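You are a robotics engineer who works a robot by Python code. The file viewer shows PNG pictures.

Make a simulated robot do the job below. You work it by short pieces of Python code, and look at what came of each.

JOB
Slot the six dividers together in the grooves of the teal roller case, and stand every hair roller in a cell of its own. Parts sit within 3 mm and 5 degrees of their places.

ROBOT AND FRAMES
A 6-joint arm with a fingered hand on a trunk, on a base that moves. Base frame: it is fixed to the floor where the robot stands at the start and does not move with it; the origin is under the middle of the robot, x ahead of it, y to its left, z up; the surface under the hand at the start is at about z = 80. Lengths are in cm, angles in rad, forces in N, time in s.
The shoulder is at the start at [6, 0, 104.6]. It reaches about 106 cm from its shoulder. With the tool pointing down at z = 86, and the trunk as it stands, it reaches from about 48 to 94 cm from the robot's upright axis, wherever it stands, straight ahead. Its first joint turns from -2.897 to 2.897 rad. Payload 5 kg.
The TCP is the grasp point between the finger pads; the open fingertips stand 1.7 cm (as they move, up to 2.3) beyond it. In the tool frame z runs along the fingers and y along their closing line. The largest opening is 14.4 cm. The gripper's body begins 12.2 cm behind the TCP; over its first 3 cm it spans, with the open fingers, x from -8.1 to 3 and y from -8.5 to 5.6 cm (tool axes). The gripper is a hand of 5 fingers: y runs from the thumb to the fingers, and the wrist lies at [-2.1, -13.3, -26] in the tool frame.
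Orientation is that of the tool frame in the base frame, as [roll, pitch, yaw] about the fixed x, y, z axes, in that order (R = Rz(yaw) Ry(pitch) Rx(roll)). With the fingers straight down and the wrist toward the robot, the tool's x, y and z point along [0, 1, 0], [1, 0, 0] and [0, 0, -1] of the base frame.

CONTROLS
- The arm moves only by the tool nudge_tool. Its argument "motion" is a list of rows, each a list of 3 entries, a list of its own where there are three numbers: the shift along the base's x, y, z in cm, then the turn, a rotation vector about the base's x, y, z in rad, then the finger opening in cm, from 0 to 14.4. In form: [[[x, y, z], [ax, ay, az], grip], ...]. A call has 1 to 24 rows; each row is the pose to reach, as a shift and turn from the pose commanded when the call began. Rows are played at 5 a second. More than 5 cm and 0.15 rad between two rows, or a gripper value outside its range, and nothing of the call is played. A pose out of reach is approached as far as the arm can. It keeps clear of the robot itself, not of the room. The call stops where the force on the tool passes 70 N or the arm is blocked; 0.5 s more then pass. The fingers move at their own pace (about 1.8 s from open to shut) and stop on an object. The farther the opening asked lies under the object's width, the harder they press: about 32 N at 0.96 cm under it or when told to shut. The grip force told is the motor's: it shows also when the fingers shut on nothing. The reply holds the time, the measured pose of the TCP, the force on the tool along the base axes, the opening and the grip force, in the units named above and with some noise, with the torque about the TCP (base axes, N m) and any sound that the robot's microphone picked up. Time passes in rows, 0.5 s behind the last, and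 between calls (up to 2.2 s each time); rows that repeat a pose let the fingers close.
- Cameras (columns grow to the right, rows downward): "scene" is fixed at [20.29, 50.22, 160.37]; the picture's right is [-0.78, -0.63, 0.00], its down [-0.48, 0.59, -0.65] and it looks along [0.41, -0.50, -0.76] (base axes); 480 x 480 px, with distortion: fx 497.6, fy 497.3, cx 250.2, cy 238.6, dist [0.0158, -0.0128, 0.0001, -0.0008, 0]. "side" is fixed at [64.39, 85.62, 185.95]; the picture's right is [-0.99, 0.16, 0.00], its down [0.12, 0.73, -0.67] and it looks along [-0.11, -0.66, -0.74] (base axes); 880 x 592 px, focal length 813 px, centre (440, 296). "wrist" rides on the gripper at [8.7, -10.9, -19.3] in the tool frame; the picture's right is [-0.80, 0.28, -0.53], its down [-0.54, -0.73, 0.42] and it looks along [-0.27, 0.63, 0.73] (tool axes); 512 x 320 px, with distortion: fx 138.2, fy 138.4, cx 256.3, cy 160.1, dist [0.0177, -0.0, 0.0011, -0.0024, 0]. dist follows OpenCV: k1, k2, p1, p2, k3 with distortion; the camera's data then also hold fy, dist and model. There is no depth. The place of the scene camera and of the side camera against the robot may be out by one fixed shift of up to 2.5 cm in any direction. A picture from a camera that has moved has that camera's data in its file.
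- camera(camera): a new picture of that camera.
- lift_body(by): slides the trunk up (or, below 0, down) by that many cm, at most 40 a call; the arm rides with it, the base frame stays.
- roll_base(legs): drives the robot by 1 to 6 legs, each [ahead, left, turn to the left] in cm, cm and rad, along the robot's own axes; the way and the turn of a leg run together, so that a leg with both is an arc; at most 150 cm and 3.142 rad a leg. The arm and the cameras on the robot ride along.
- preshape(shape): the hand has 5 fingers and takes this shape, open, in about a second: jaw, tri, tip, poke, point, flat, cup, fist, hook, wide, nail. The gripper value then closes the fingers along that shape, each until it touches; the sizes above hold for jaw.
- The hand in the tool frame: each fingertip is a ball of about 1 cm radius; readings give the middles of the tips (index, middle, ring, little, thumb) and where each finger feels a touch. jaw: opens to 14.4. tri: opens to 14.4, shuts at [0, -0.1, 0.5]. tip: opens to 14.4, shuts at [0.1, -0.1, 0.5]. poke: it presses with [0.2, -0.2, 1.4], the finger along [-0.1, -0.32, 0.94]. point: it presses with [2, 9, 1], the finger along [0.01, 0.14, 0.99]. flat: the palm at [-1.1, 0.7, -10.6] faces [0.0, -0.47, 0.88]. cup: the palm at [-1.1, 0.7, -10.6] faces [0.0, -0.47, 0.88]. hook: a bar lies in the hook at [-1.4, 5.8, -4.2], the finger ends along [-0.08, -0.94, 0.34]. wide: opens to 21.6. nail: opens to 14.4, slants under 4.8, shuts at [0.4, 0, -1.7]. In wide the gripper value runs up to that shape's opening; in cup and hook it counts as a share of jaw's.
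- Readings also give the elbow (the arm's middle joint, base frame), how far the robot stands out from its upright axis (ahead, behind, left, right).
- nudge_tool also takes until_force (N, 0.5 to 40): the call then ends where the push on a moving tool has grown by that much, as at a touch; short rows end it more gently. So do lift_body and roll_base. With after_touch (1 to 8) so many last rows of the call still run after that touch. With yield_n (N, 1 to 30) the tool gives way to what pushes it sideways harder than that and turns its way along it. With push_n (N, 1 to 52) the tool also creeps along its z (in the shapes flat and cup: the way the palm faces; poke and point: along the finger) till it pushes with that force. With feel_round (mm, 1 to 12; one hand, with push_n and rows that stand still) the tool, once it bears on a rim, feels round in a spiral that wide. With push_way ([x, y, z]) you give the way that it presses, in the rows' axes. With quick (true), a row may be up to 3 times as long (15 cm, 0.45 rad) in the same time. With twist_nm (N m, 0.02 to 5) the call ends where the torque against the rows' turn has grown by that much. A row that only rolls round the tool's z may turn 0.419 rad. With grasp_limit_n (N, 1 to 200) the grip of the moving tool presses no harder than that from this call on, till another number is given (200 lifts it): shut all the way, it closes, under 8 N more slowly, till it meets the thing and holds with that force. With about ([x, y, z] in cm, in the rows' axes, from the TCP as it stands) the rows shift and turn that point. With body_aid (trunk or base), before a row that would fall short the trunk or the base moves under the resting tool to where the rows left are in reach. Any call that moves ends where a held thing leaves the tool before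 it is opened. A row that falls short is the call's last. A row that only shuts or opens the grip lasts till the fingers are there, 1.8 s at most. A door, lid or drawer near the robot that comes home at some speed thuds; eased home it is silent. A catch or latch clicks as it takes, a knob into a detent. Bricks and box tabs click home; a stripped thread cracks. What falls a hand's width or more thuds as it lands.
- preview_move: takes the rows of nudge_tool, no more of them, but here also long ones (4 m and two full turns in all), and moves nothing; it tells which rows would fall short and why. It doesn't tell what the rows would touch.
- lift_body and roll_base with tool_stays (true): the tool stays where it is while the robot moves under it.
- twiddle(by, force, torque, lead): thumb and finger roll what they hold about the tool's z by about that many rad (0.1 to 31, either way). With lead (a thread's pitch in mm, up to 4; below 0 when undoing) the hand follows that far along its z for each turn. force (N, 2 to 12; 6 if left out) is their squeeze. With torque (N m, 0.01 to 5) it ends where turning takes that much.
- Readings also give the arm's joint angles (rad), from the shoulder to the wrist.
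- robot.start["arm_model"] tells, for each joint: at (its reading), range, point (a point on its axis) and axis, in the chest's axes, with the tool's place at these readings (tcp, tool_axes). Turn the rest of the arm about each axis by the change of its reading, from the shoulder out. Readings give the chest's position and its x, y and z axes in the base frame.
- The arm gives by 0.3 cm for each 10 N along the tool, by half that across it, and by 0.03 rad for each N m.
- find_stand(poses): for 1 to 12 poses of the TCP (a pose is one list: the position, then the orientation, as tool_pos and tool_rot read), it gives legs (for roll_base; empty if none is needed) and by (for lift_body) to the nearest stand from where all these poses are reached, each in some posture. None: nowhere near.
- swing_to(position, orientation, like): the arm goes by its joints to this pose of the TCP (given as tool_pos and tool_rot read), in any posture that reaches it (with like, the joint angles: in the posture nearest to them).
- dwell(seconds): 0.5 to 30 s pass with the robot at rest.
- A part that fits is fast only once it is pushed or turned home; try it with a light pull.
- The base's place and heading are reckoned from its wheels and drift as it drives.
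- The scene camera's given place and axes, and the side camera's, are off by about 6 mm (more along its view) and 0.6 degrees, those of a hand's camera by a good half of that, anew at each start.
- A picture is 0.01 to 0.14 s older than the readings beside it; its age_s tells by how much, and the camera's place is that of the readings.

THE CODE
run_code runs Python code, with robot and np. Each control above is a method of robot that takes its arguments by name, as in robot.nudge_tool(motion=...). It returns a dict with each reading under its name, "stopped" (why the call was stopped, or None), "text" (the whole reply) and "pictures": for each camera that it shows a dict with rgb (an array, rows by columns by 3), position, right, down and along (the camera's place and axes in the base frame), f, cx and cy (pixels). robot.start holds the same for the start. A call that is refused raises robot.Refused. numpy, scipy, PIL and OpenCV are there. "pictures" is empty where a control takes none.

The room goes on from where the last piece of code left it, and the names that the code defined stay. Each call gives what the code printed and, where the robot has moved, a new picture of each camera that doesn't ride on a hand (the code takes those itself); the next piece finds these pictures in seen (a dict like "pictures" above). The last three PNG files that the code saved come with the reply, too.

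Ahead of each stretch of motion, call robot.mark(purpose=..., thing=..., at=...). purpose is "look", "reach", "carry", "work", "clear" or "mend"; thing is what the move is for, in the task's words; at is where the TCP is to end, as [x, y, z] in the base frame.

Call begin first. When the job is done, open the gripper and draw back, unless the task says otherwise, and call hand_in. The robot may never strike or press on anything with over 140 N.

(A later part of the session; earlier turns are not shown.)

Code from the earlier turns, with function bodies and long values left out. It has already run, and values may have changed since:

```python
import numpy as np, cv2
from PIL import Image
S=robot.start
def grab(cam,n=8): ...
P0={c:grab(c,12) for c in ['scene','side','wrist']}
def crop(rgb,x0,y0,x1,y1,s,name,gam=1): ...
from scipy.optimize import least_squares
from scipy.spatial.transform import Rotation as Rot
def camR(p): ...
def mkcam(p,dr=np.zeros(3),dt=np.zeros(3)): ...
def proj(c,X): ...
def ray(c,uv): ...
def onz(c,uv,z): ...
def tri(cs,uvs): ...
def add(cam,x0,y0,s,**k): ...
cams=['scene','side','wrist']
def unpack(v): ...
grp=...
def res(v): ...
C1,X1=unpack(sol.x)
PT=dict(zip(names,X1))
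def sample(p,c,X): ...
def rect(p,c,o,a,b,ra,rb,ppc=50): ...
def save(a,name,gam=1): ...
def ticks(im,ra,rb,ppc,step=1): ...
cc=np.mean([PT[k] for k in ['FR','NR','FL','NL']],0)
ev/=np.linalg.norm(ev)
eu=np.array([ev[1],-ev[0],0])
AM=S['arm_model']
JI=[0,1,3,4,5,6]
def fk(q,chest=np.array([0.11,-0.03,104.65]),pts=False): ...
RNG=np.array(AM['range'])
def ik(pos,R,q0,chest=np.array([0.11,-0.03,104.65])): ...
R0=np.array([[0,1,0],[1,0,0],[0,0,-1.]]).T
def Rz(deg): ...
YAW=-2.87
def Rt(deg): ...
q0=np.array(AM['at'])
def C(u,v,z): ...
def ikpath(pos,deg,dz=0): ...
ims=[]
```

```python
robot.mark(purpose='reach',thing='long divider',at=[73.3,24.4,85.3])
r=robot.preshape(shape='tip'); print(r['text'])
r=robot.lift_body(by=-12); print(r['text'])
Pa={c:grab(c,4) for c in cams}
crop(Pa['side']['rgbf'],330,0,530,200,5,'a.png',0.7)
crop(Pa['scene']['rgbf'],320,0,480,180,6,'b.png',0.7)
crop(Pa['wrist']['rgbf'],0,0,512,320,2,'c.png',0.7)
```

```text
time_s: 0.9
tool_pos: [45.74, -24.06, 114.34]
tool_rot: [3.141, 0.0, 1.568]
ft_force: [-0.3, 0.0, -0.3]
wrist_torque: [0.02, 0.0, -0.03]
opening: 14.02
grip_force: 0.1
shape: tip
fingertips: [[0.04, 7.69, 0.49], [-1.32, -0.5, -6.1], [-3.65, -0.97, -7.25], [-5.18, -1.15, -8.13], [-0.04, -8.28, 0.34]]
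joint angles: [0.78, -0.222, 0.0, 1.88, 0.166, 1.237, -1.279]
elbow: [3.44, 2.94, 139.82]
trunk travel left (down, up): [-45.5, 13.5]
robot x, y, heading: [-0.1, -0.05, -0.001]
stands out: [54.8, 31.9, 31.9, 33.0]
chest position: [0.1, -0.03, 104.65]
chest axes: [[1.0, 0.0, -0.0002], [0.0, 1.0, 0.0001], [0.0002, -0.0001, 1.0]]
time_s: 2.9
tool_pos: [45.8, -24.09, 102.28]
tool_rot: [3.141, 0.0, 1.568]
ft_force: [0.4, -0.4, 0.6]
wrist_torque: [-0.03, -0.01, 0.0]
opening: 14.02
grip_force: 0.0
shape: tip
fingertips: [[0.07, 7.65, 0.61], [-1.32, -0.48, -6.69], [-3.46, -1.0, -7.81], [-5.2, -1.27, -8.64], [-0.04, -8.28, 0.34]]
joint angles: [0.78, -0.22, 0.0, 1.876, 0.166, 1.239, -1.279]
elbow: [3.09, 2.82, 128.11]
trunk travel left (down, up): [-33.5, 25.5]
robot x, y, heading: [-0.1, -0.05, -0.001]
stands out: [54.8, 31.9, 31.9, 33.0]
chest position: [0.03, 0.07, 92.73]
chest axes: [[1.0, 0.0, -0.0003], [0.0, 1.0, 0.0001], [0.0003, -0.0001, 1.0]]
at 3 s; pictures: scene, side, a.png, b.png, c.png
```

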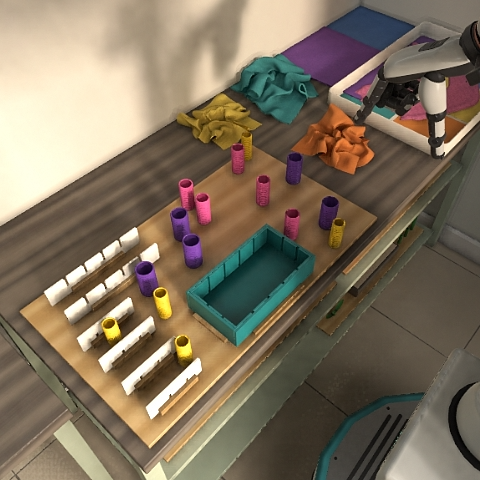

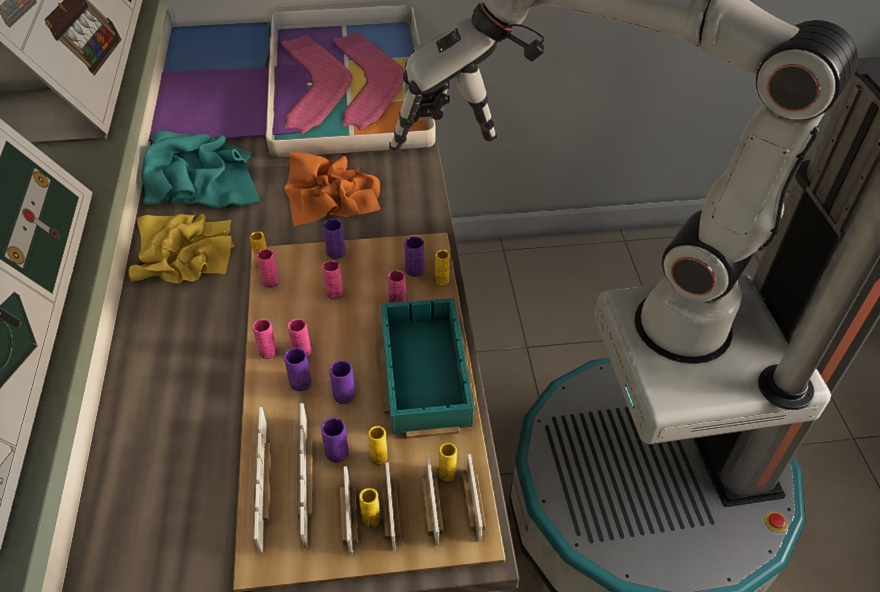

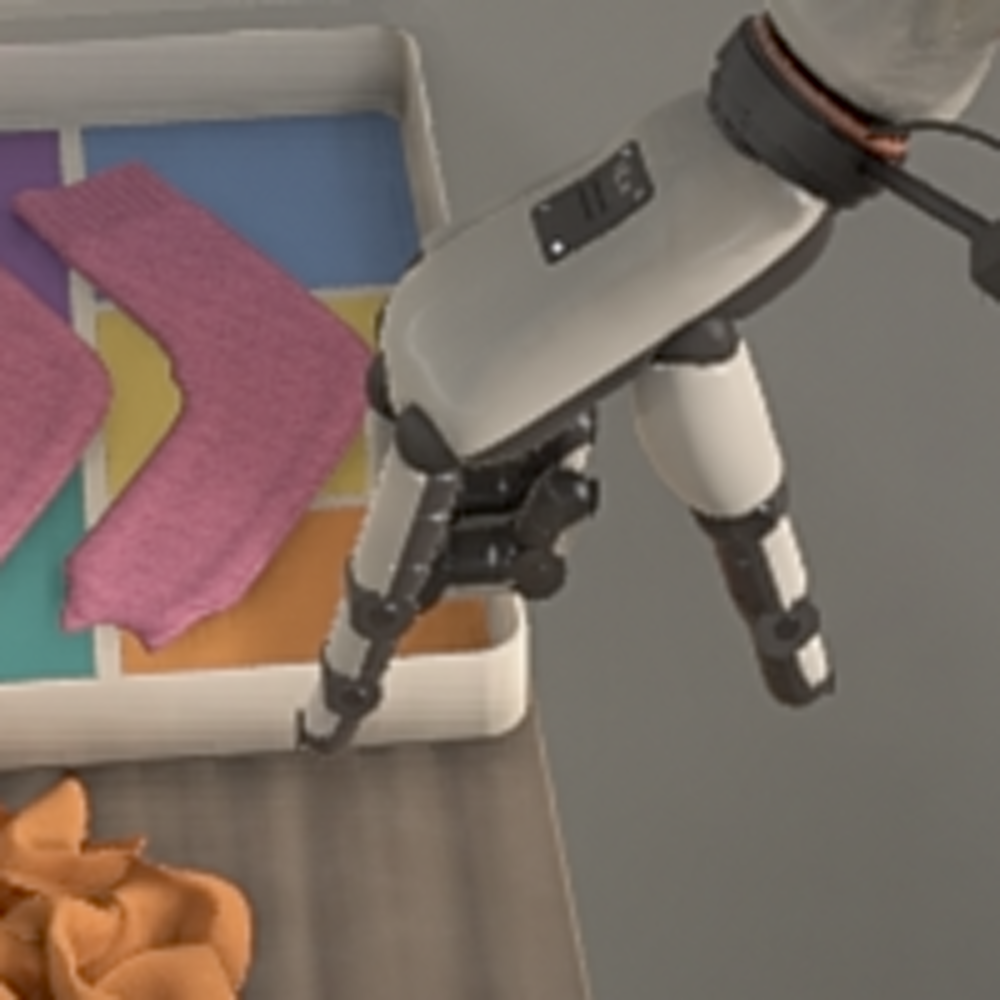

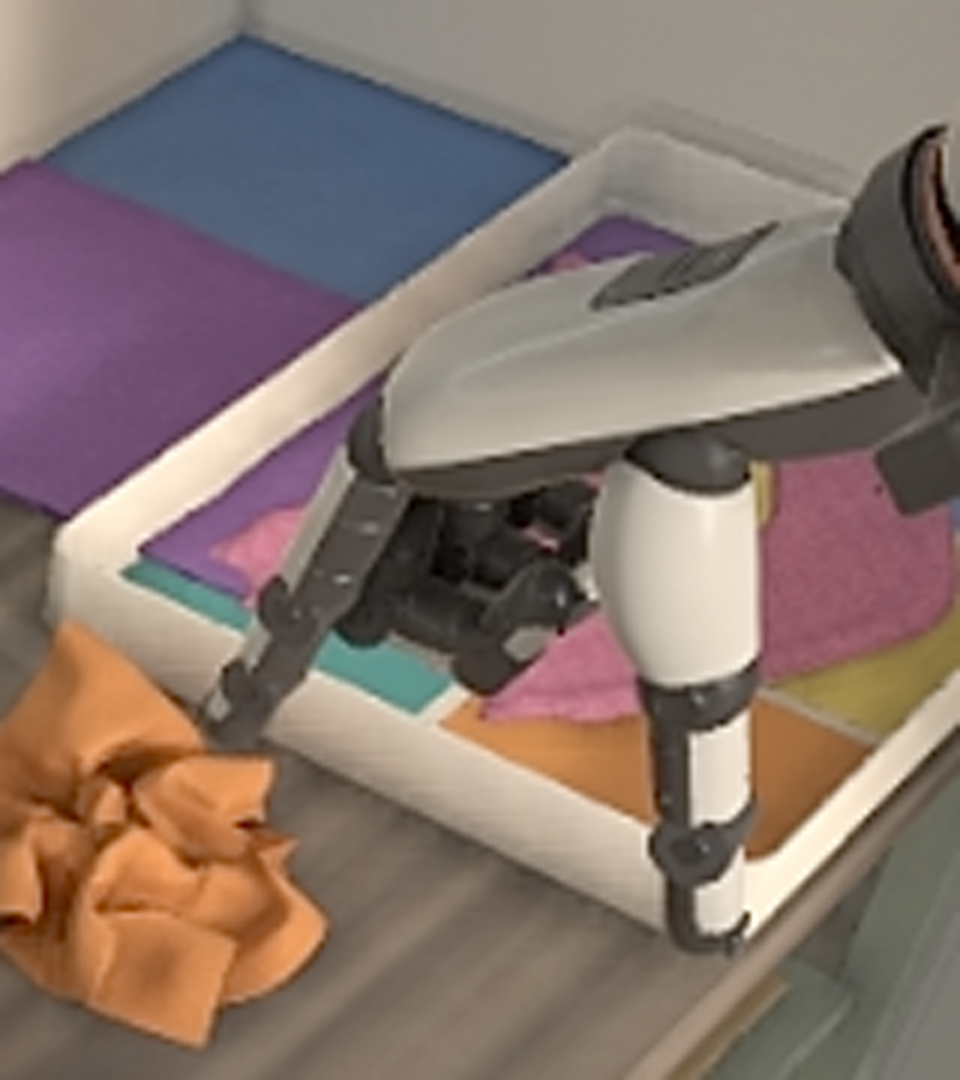

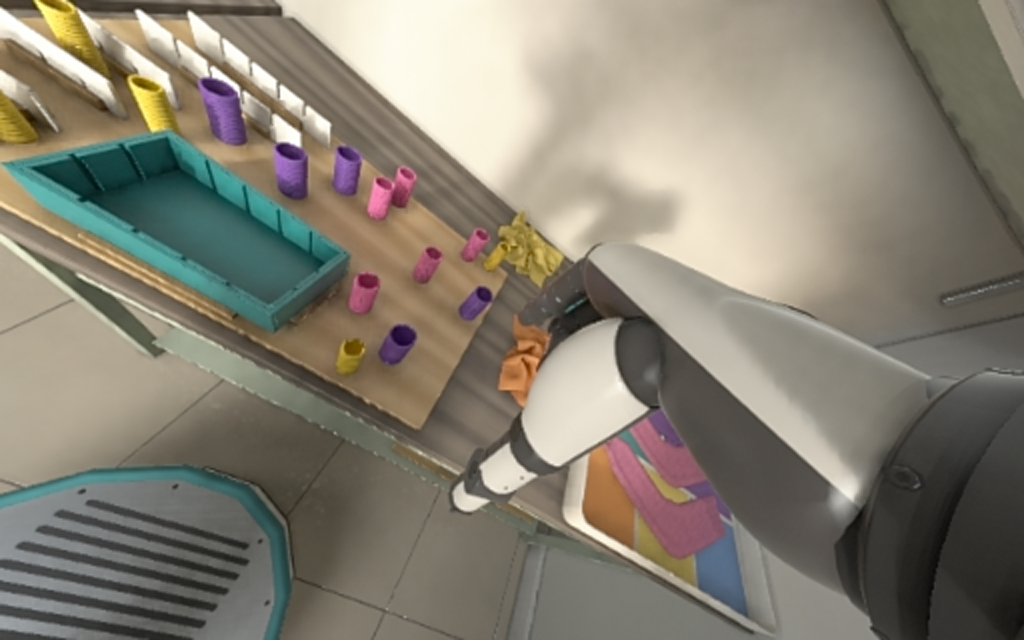

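```python
from scipy.spatial.transform import Slerp
from scipy.interpolate import CubicSpline, PchipInterpolator
LAST=r; GRIP=[14.4]; LOG=[]
def pose(r=None):
    r=r or LAST
    return np.array(r['tool_pos'],float),Rot.from_euler('xyz',r['tool_rot']).as_matrix()
def show(r):
    print('t',r['time_s'],'pos',r['tool_pos'],'rot',r['tool_rot'],'F',r['ft_force'],'T',r['wrist_torque'],'open',r['opening'],'grip',r['grip_force'],'stop',r['stopped'])
    ft=r['fingertips']; print('   idx',ft[0],'thumb',ft[4],'q',r['joint angles'],'chest z',r['chest position'][2])
    known=('time_s','tool_pos','tool_rot','ft_force','wrist_torque','opening','grip_force','shape','fingertips','joint angles','elbow','trunk travel','robot x','stands out','chest')
    for l in r['text'].split('\n'):
        if not l.startswith(known): print('   >',l)
def nudge(rows,**k):
    global LAST
    rows=[[[float(x) for x in a],[float(x) for x in b],float(g)] for a,b,g in rows]
    LAST=robot.nudge_tool(motion=rows,**k); GRIP[0]=rows[-1][2]; LOG.append(LAST); show(LAST); return LAST
def plan(way,vmax=4.4,wmax=0.135,rc=2.5,start=None,acc=1.6):
    """way: list of (pos,R or None,grip or None); rounded corners; eased ends"""
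    p0,R0_=start or pose()
    P=[p0];Rs=[R0_];G=[GRIP[0]]
    for p,R,g in way:
        P.append(np.array(p,float));Rs.append(Rs[-1] if R is None else R);G.append(G[-1] if g is None else g)
    P=np.array(P)
    d=[max(np.linalg.norm(P[i+1]-P[i]),Rot.from_matrix(Rs[i+1]@Rs[i].T).magnitude()*vmax/wmax,1e-3) for i in range(len(P)-1)]
    s=np.r_[0,np.cumsum(d)];L=s[-1]
    steps=[];n=1
    while True:
        v=np.minimum(np.minimum(np.arange(1,n+1)*acc,(np.arange(n,0,-1)-.4)*acc),vmax)
        if v.sum()>=L: break
        n+=1
    ss=np.cumsum(v)*L/v.sum(); ss[-1]=L
    sl=Slerp(s,Rot.from_matrix(Rs))
    rows=[]
    for x in ss:
        w=min(rc,x,L-x); xs=np.linspace(x-w,x+w,9)
        p=np.array([np.interp(xs,s,P[:,k]).mean() for k in range(3)])
        R=sl(np.clip(x,0,L)).as_matrix()
        rows.append([p-p0,Rot.from_matrix(R@R0_.T).as_rotvec(),float(np.interp(x,s,G))])
    return rows
def go(way,**k):
    pk={a:k.pop(a) for a in ['vmax','wmax','rc','acc','start'] if a in k}
    rows=plan(way,**pk)
    assert len(rows)<=24,len(rows)
    return nudge(rows,**k)
ps=[robot.camera(camera='wrist')['pictures']['wrist'] for i in range(3)]
for p in ps: print(p['position'],p['right'].round(4).tolist(),p['age_s'])
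L2c=(PT['L2l']+PT['L2r'])/2
rows=plan([([L2c[0]-2,L2c[1]-4,95],Rt(0),2.2),([L2c[0],L2c[1],90],None,2.2)])
print(len(rows)); print(robot.preview_move(motion=[[list(map(float,a)),list(map(float,b)),g] for a,b,g in rows])['text'])
robot.mark(purpose='reach',thing='long divider',at=[73.3,24.4,85.3])
nudge(rows)
Pb={c:grab(c,6) for c in cams}
crop(Pb['side']['rgbf'],240,330,400,560,5,'a.png',0.8)
crop(Pb['scene']['rgbf'],30,170,220,350,6,'b.png',0.8)
crop(Pb['wrist']['rgbf'],100,40,400,320,4,'c.png',0.8)
```

```text
[ 35.07 -15.42 121.8 ] [0.2839, -0.7971, 0.533] 0.126
[ 35.07 -15.42 121.8 ] [0.2839, -0.7971, 0.533] 0.126
[ 35.07 -15.42 121.8 ] [0.2839, -0.7971, 0.533] 0.126
16
every row is in reach
fingertips at the last pose, as now bent (base frame): [[80.9, 24.0, 89.4], [72.7, 23.1, 96.8], [72.1, 20.9, 97.9], [71.8, 19.2, 98.8], [65.0, 24.8, 89.8]]
t 7.3 pos [73.33, 24.32, 89.93] rot [-3.137, 0.0, 1.519] F [0.6, -0.1, -0.3] T [0.03, -0.03, -0.01] open 2.03 grip 0.1 stop None
   idx [0.06, 2.14, 0.59] thumb [0.03, -2.33, 0.41] q [-0.4, 0.417, 0.0, 1.428, -0.623, 0.866, 0.442] chest z 92.56
   > joints allow a turn about the tool's z of: [1.222, -1.745]
at 7 s; pictures: scene, side, a.png, b.png, c.png
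```

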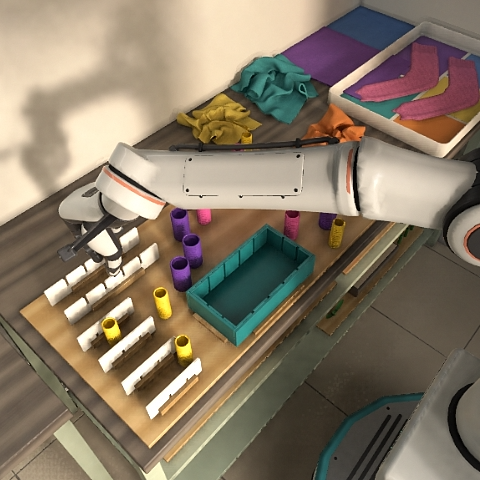

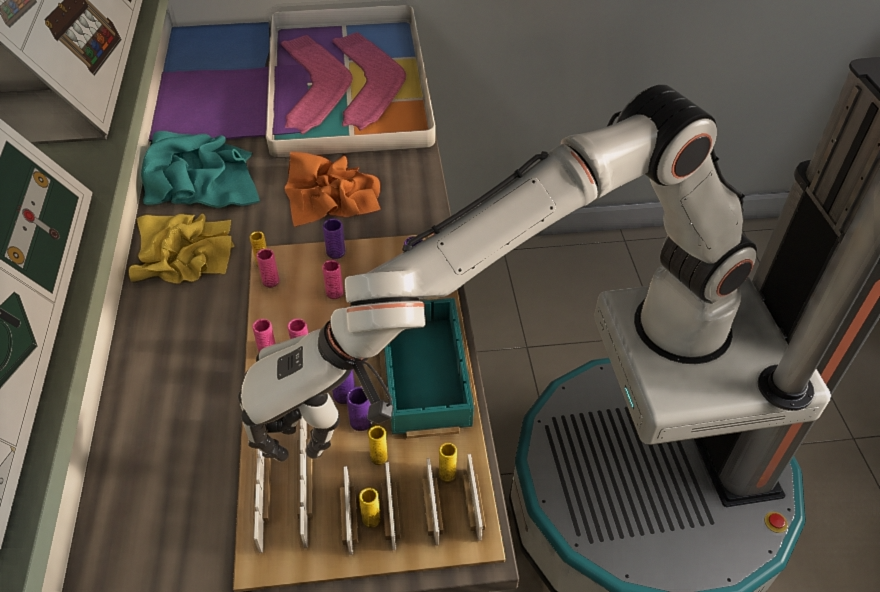

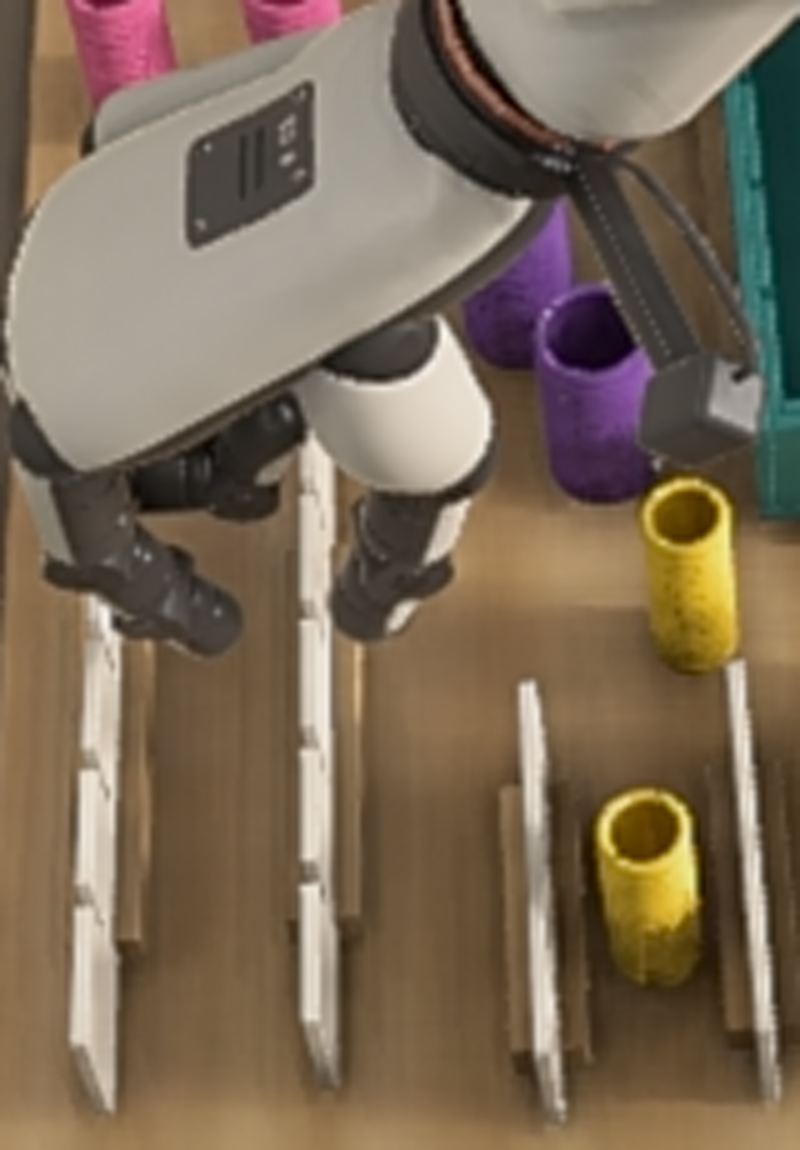

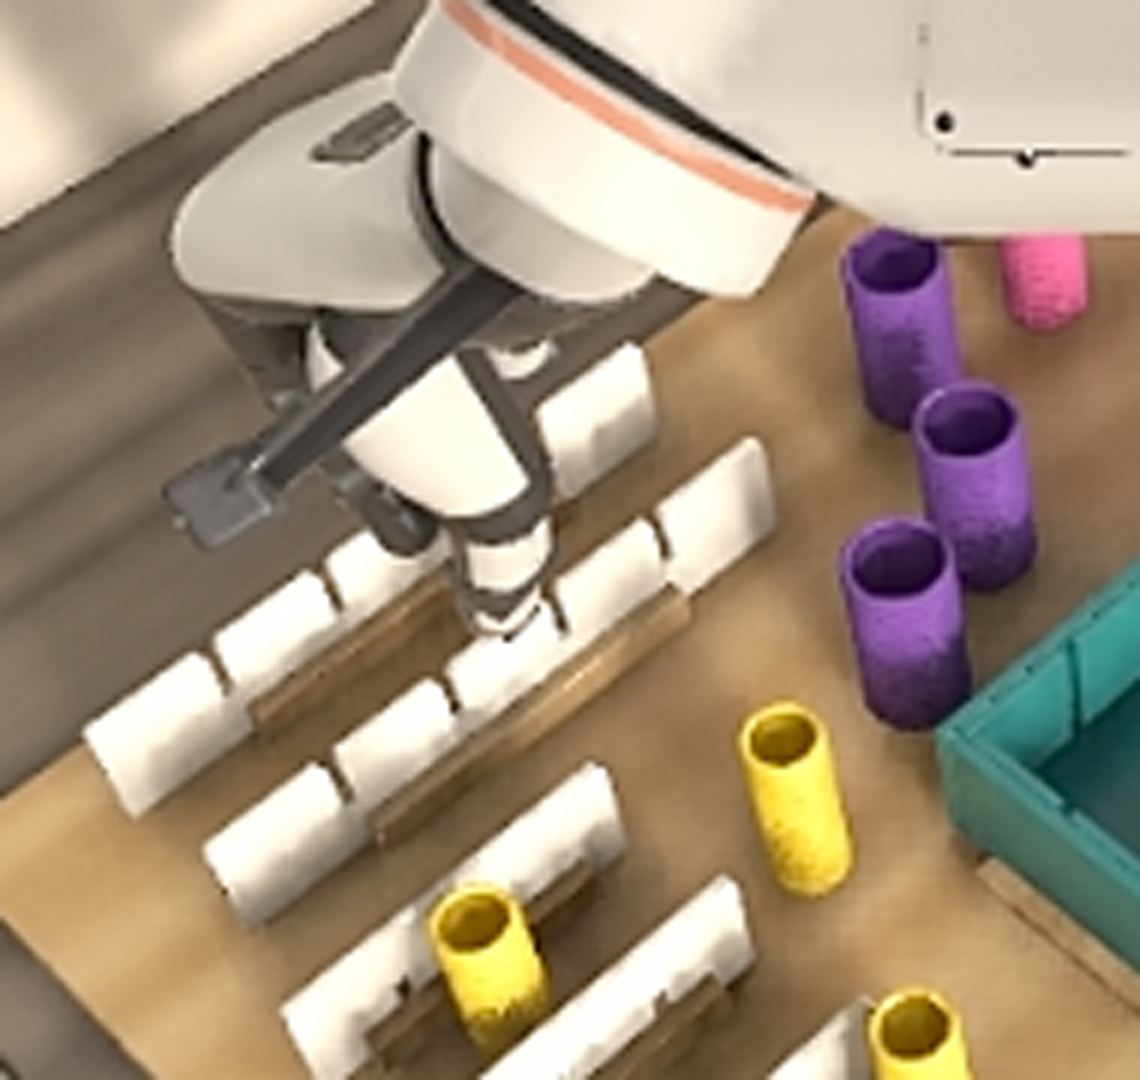

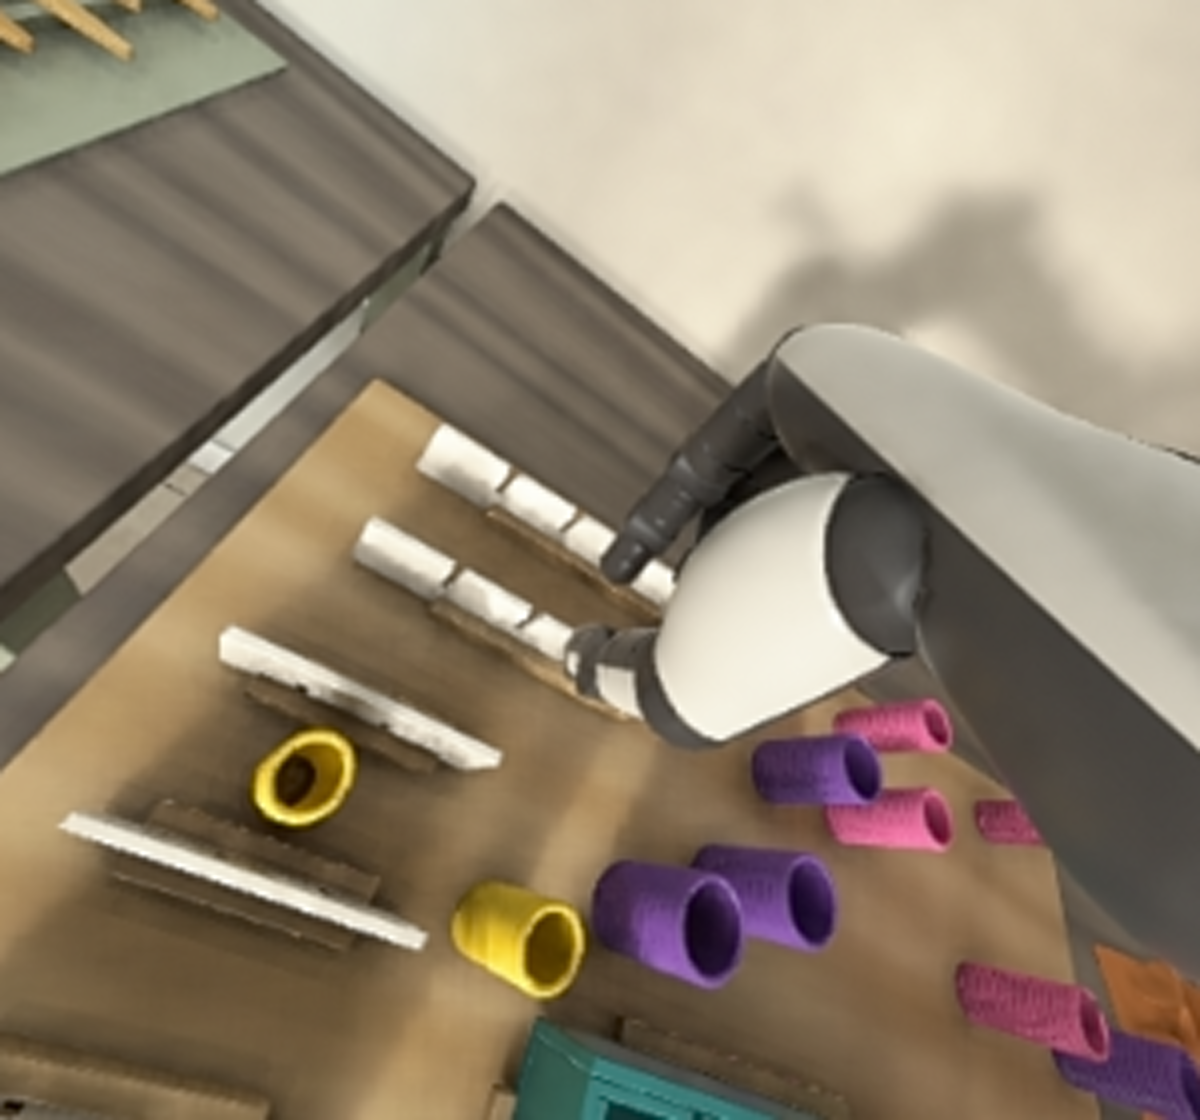

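```python
def tipsW(r=None):
    r=r or LAST; p,R=pose(r); return p+np.array(r['fingertips'])@R.T
def overlay(p,c,pts,box,s,name=None,gam=0.8,circ=[],lines=[]):
    x0,y0,x1,y1=box
    a=(p['rgbf'] if 'rgbf' in p else p['rgb'].astype(np.float32))[y0:y1,x0:x1]/255
    a=np.ascontiguousarray(np.clip(cv2.resize(a**gam,None,fx=s,fy=s,interpolation=cv2.INTER_CUBIC)*255,0,255).astype(np.uint8))
    f=lambda X:(proj(c,X)-[x0,y0])*s
    for X in pts:
        if (np.array(X)-c['t'])@c['R'][:,2]<=0: continue
        u=f(X)
        if abs(u).max()<1e4: cv2.circle(a,tuple(int(round(t)) for t in u),2,(255,0,0),-1)
    for X,rad in circ:
        d=X-c['t'];d/=np.linalg.norm(d);e1=np.cross(d,[0,0,1]);e1/=np.linalg.norm(e1);e2=np.cross(d,e1)
        t=np.linspace(0,2*np.pi,40)[:,None]; cv2.polylines(a,[np.round(f(X+rad*(np.cos(t)*e1+np.sin(t)*e2))).astype(np.int32)],True,(0,255,0),1)
    for Ln in lines:
        cv2.polylines(a,[np.round(f(np.array(Ln))).astype(np.int32)],False,(255,0,0),1)
    if name: Image.fromarray(a).save(name)
    return a
tw=tipsW(); print(tw)
circ=[(tw[0],1),(tw[4],1)]
a=overlay(Pb['side'],C1['side'],list(PT.values()),(230,210,490,560),3,'a.png',circ=circ)
a=overlay(Pb['side'],C1['side'],list(PT.values()),(240,400,350,480),9,circ=circ)
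b=overlay(Pb['scene'],C1['scene'],list(PT.values()),(70,225,180,305),9,circ=circ)
Image.fromarray(np.vstack([a,b])).save('b.png')
a=overlay(Pb['wrist'],mkcam(Pb['wrist']),list(PT.values()),(100,120,400,320),5,'c.png',circ=circ)
```

```text
[[75.47 24.27 89.33]
 [72.72 23.09 96.65]
 [72.22 20.89 97.77]
 [71.93 19.28 98.69]
 [71.   24.47 89.53]]
at 7 s; pictures: a.png, b.png, c.png
```

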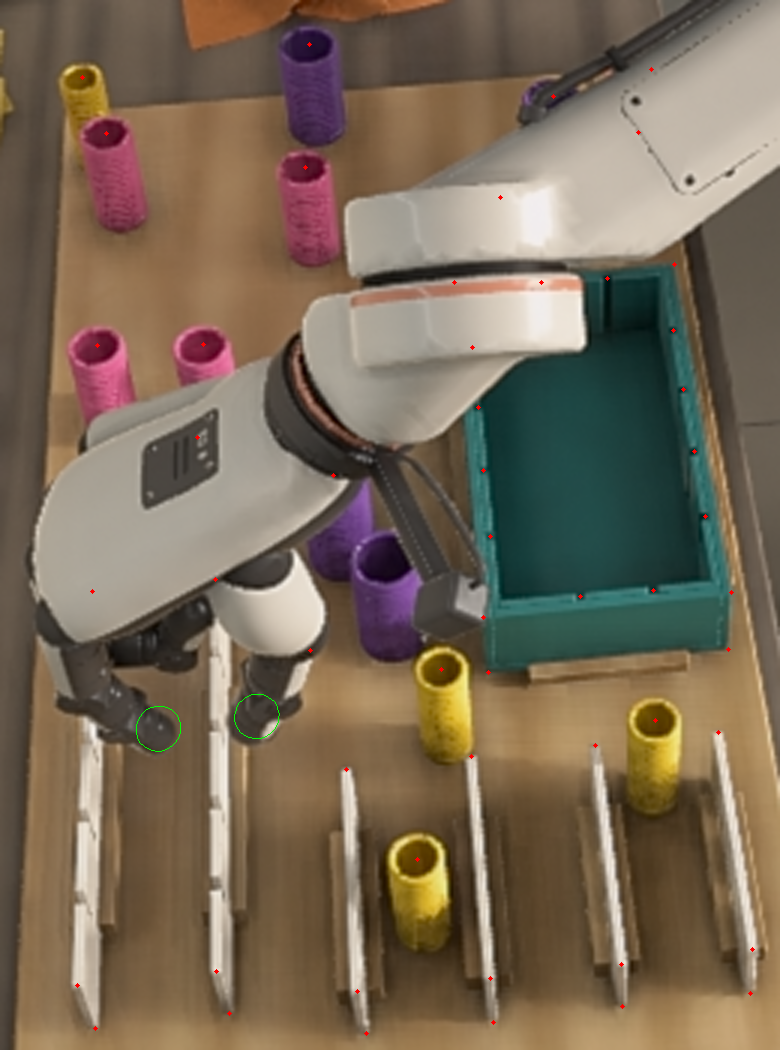

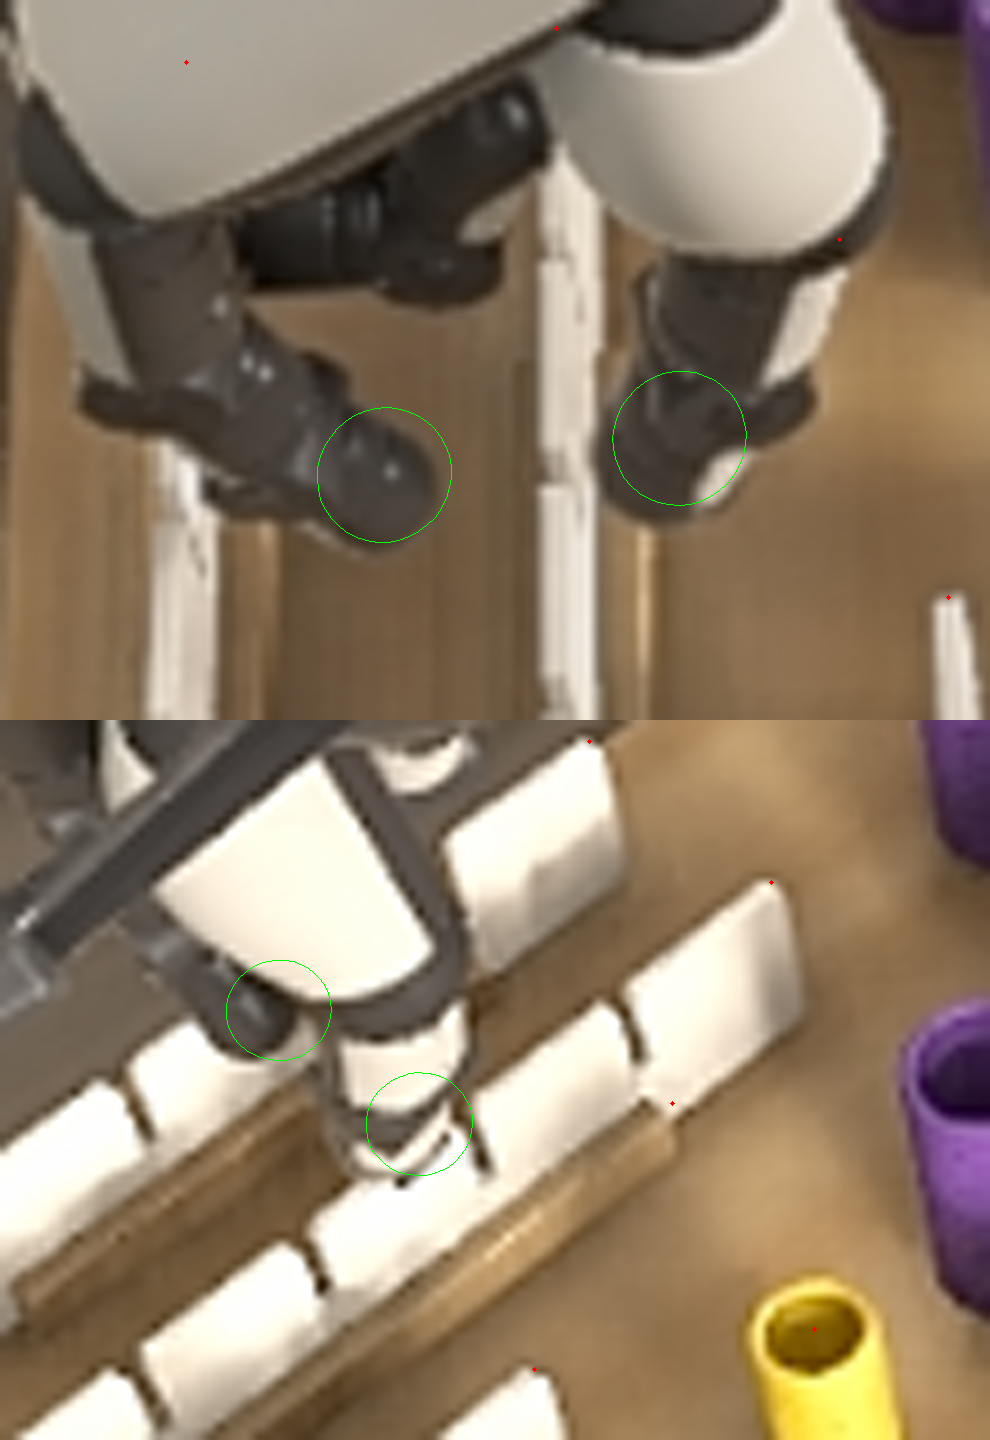

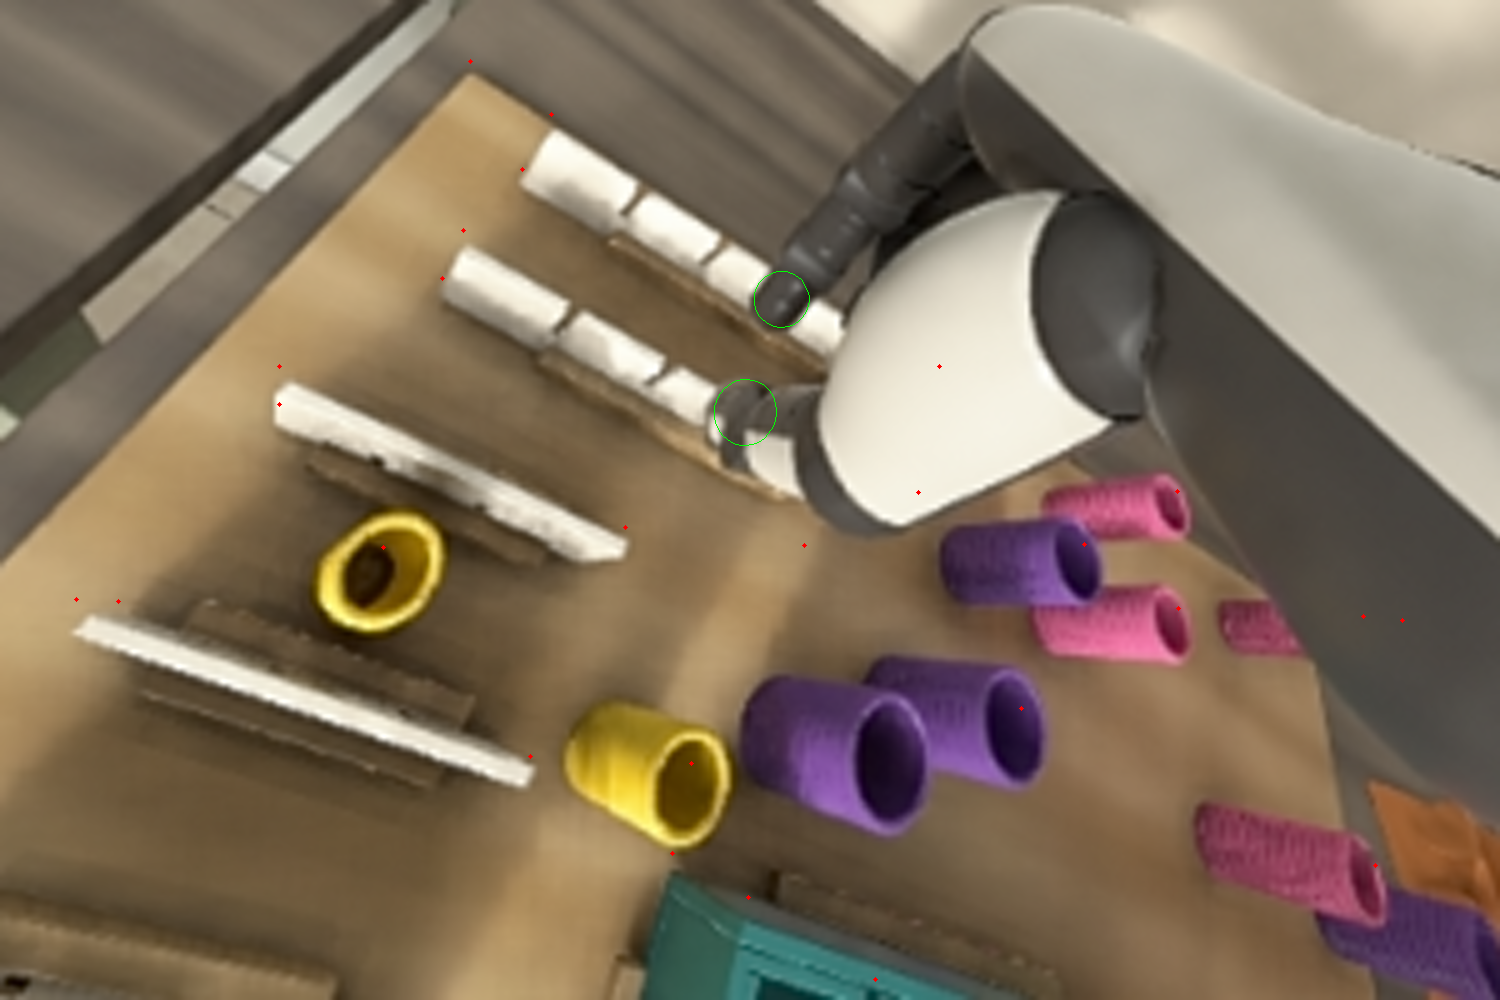

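```python
crop(Pa['wrist']['rgbf'],0,0,190,170,7,'a.png',0.8)
crop(Pa['wrist']['rgbf'],130,60,290,220,7,'b.png',0.8)
crop(Pb['wrist']['rgbf'],100,130,290,300,7,'c.png',1.2)
```

```text
at 7 s; pictures: a.png, b.png, c.png
```

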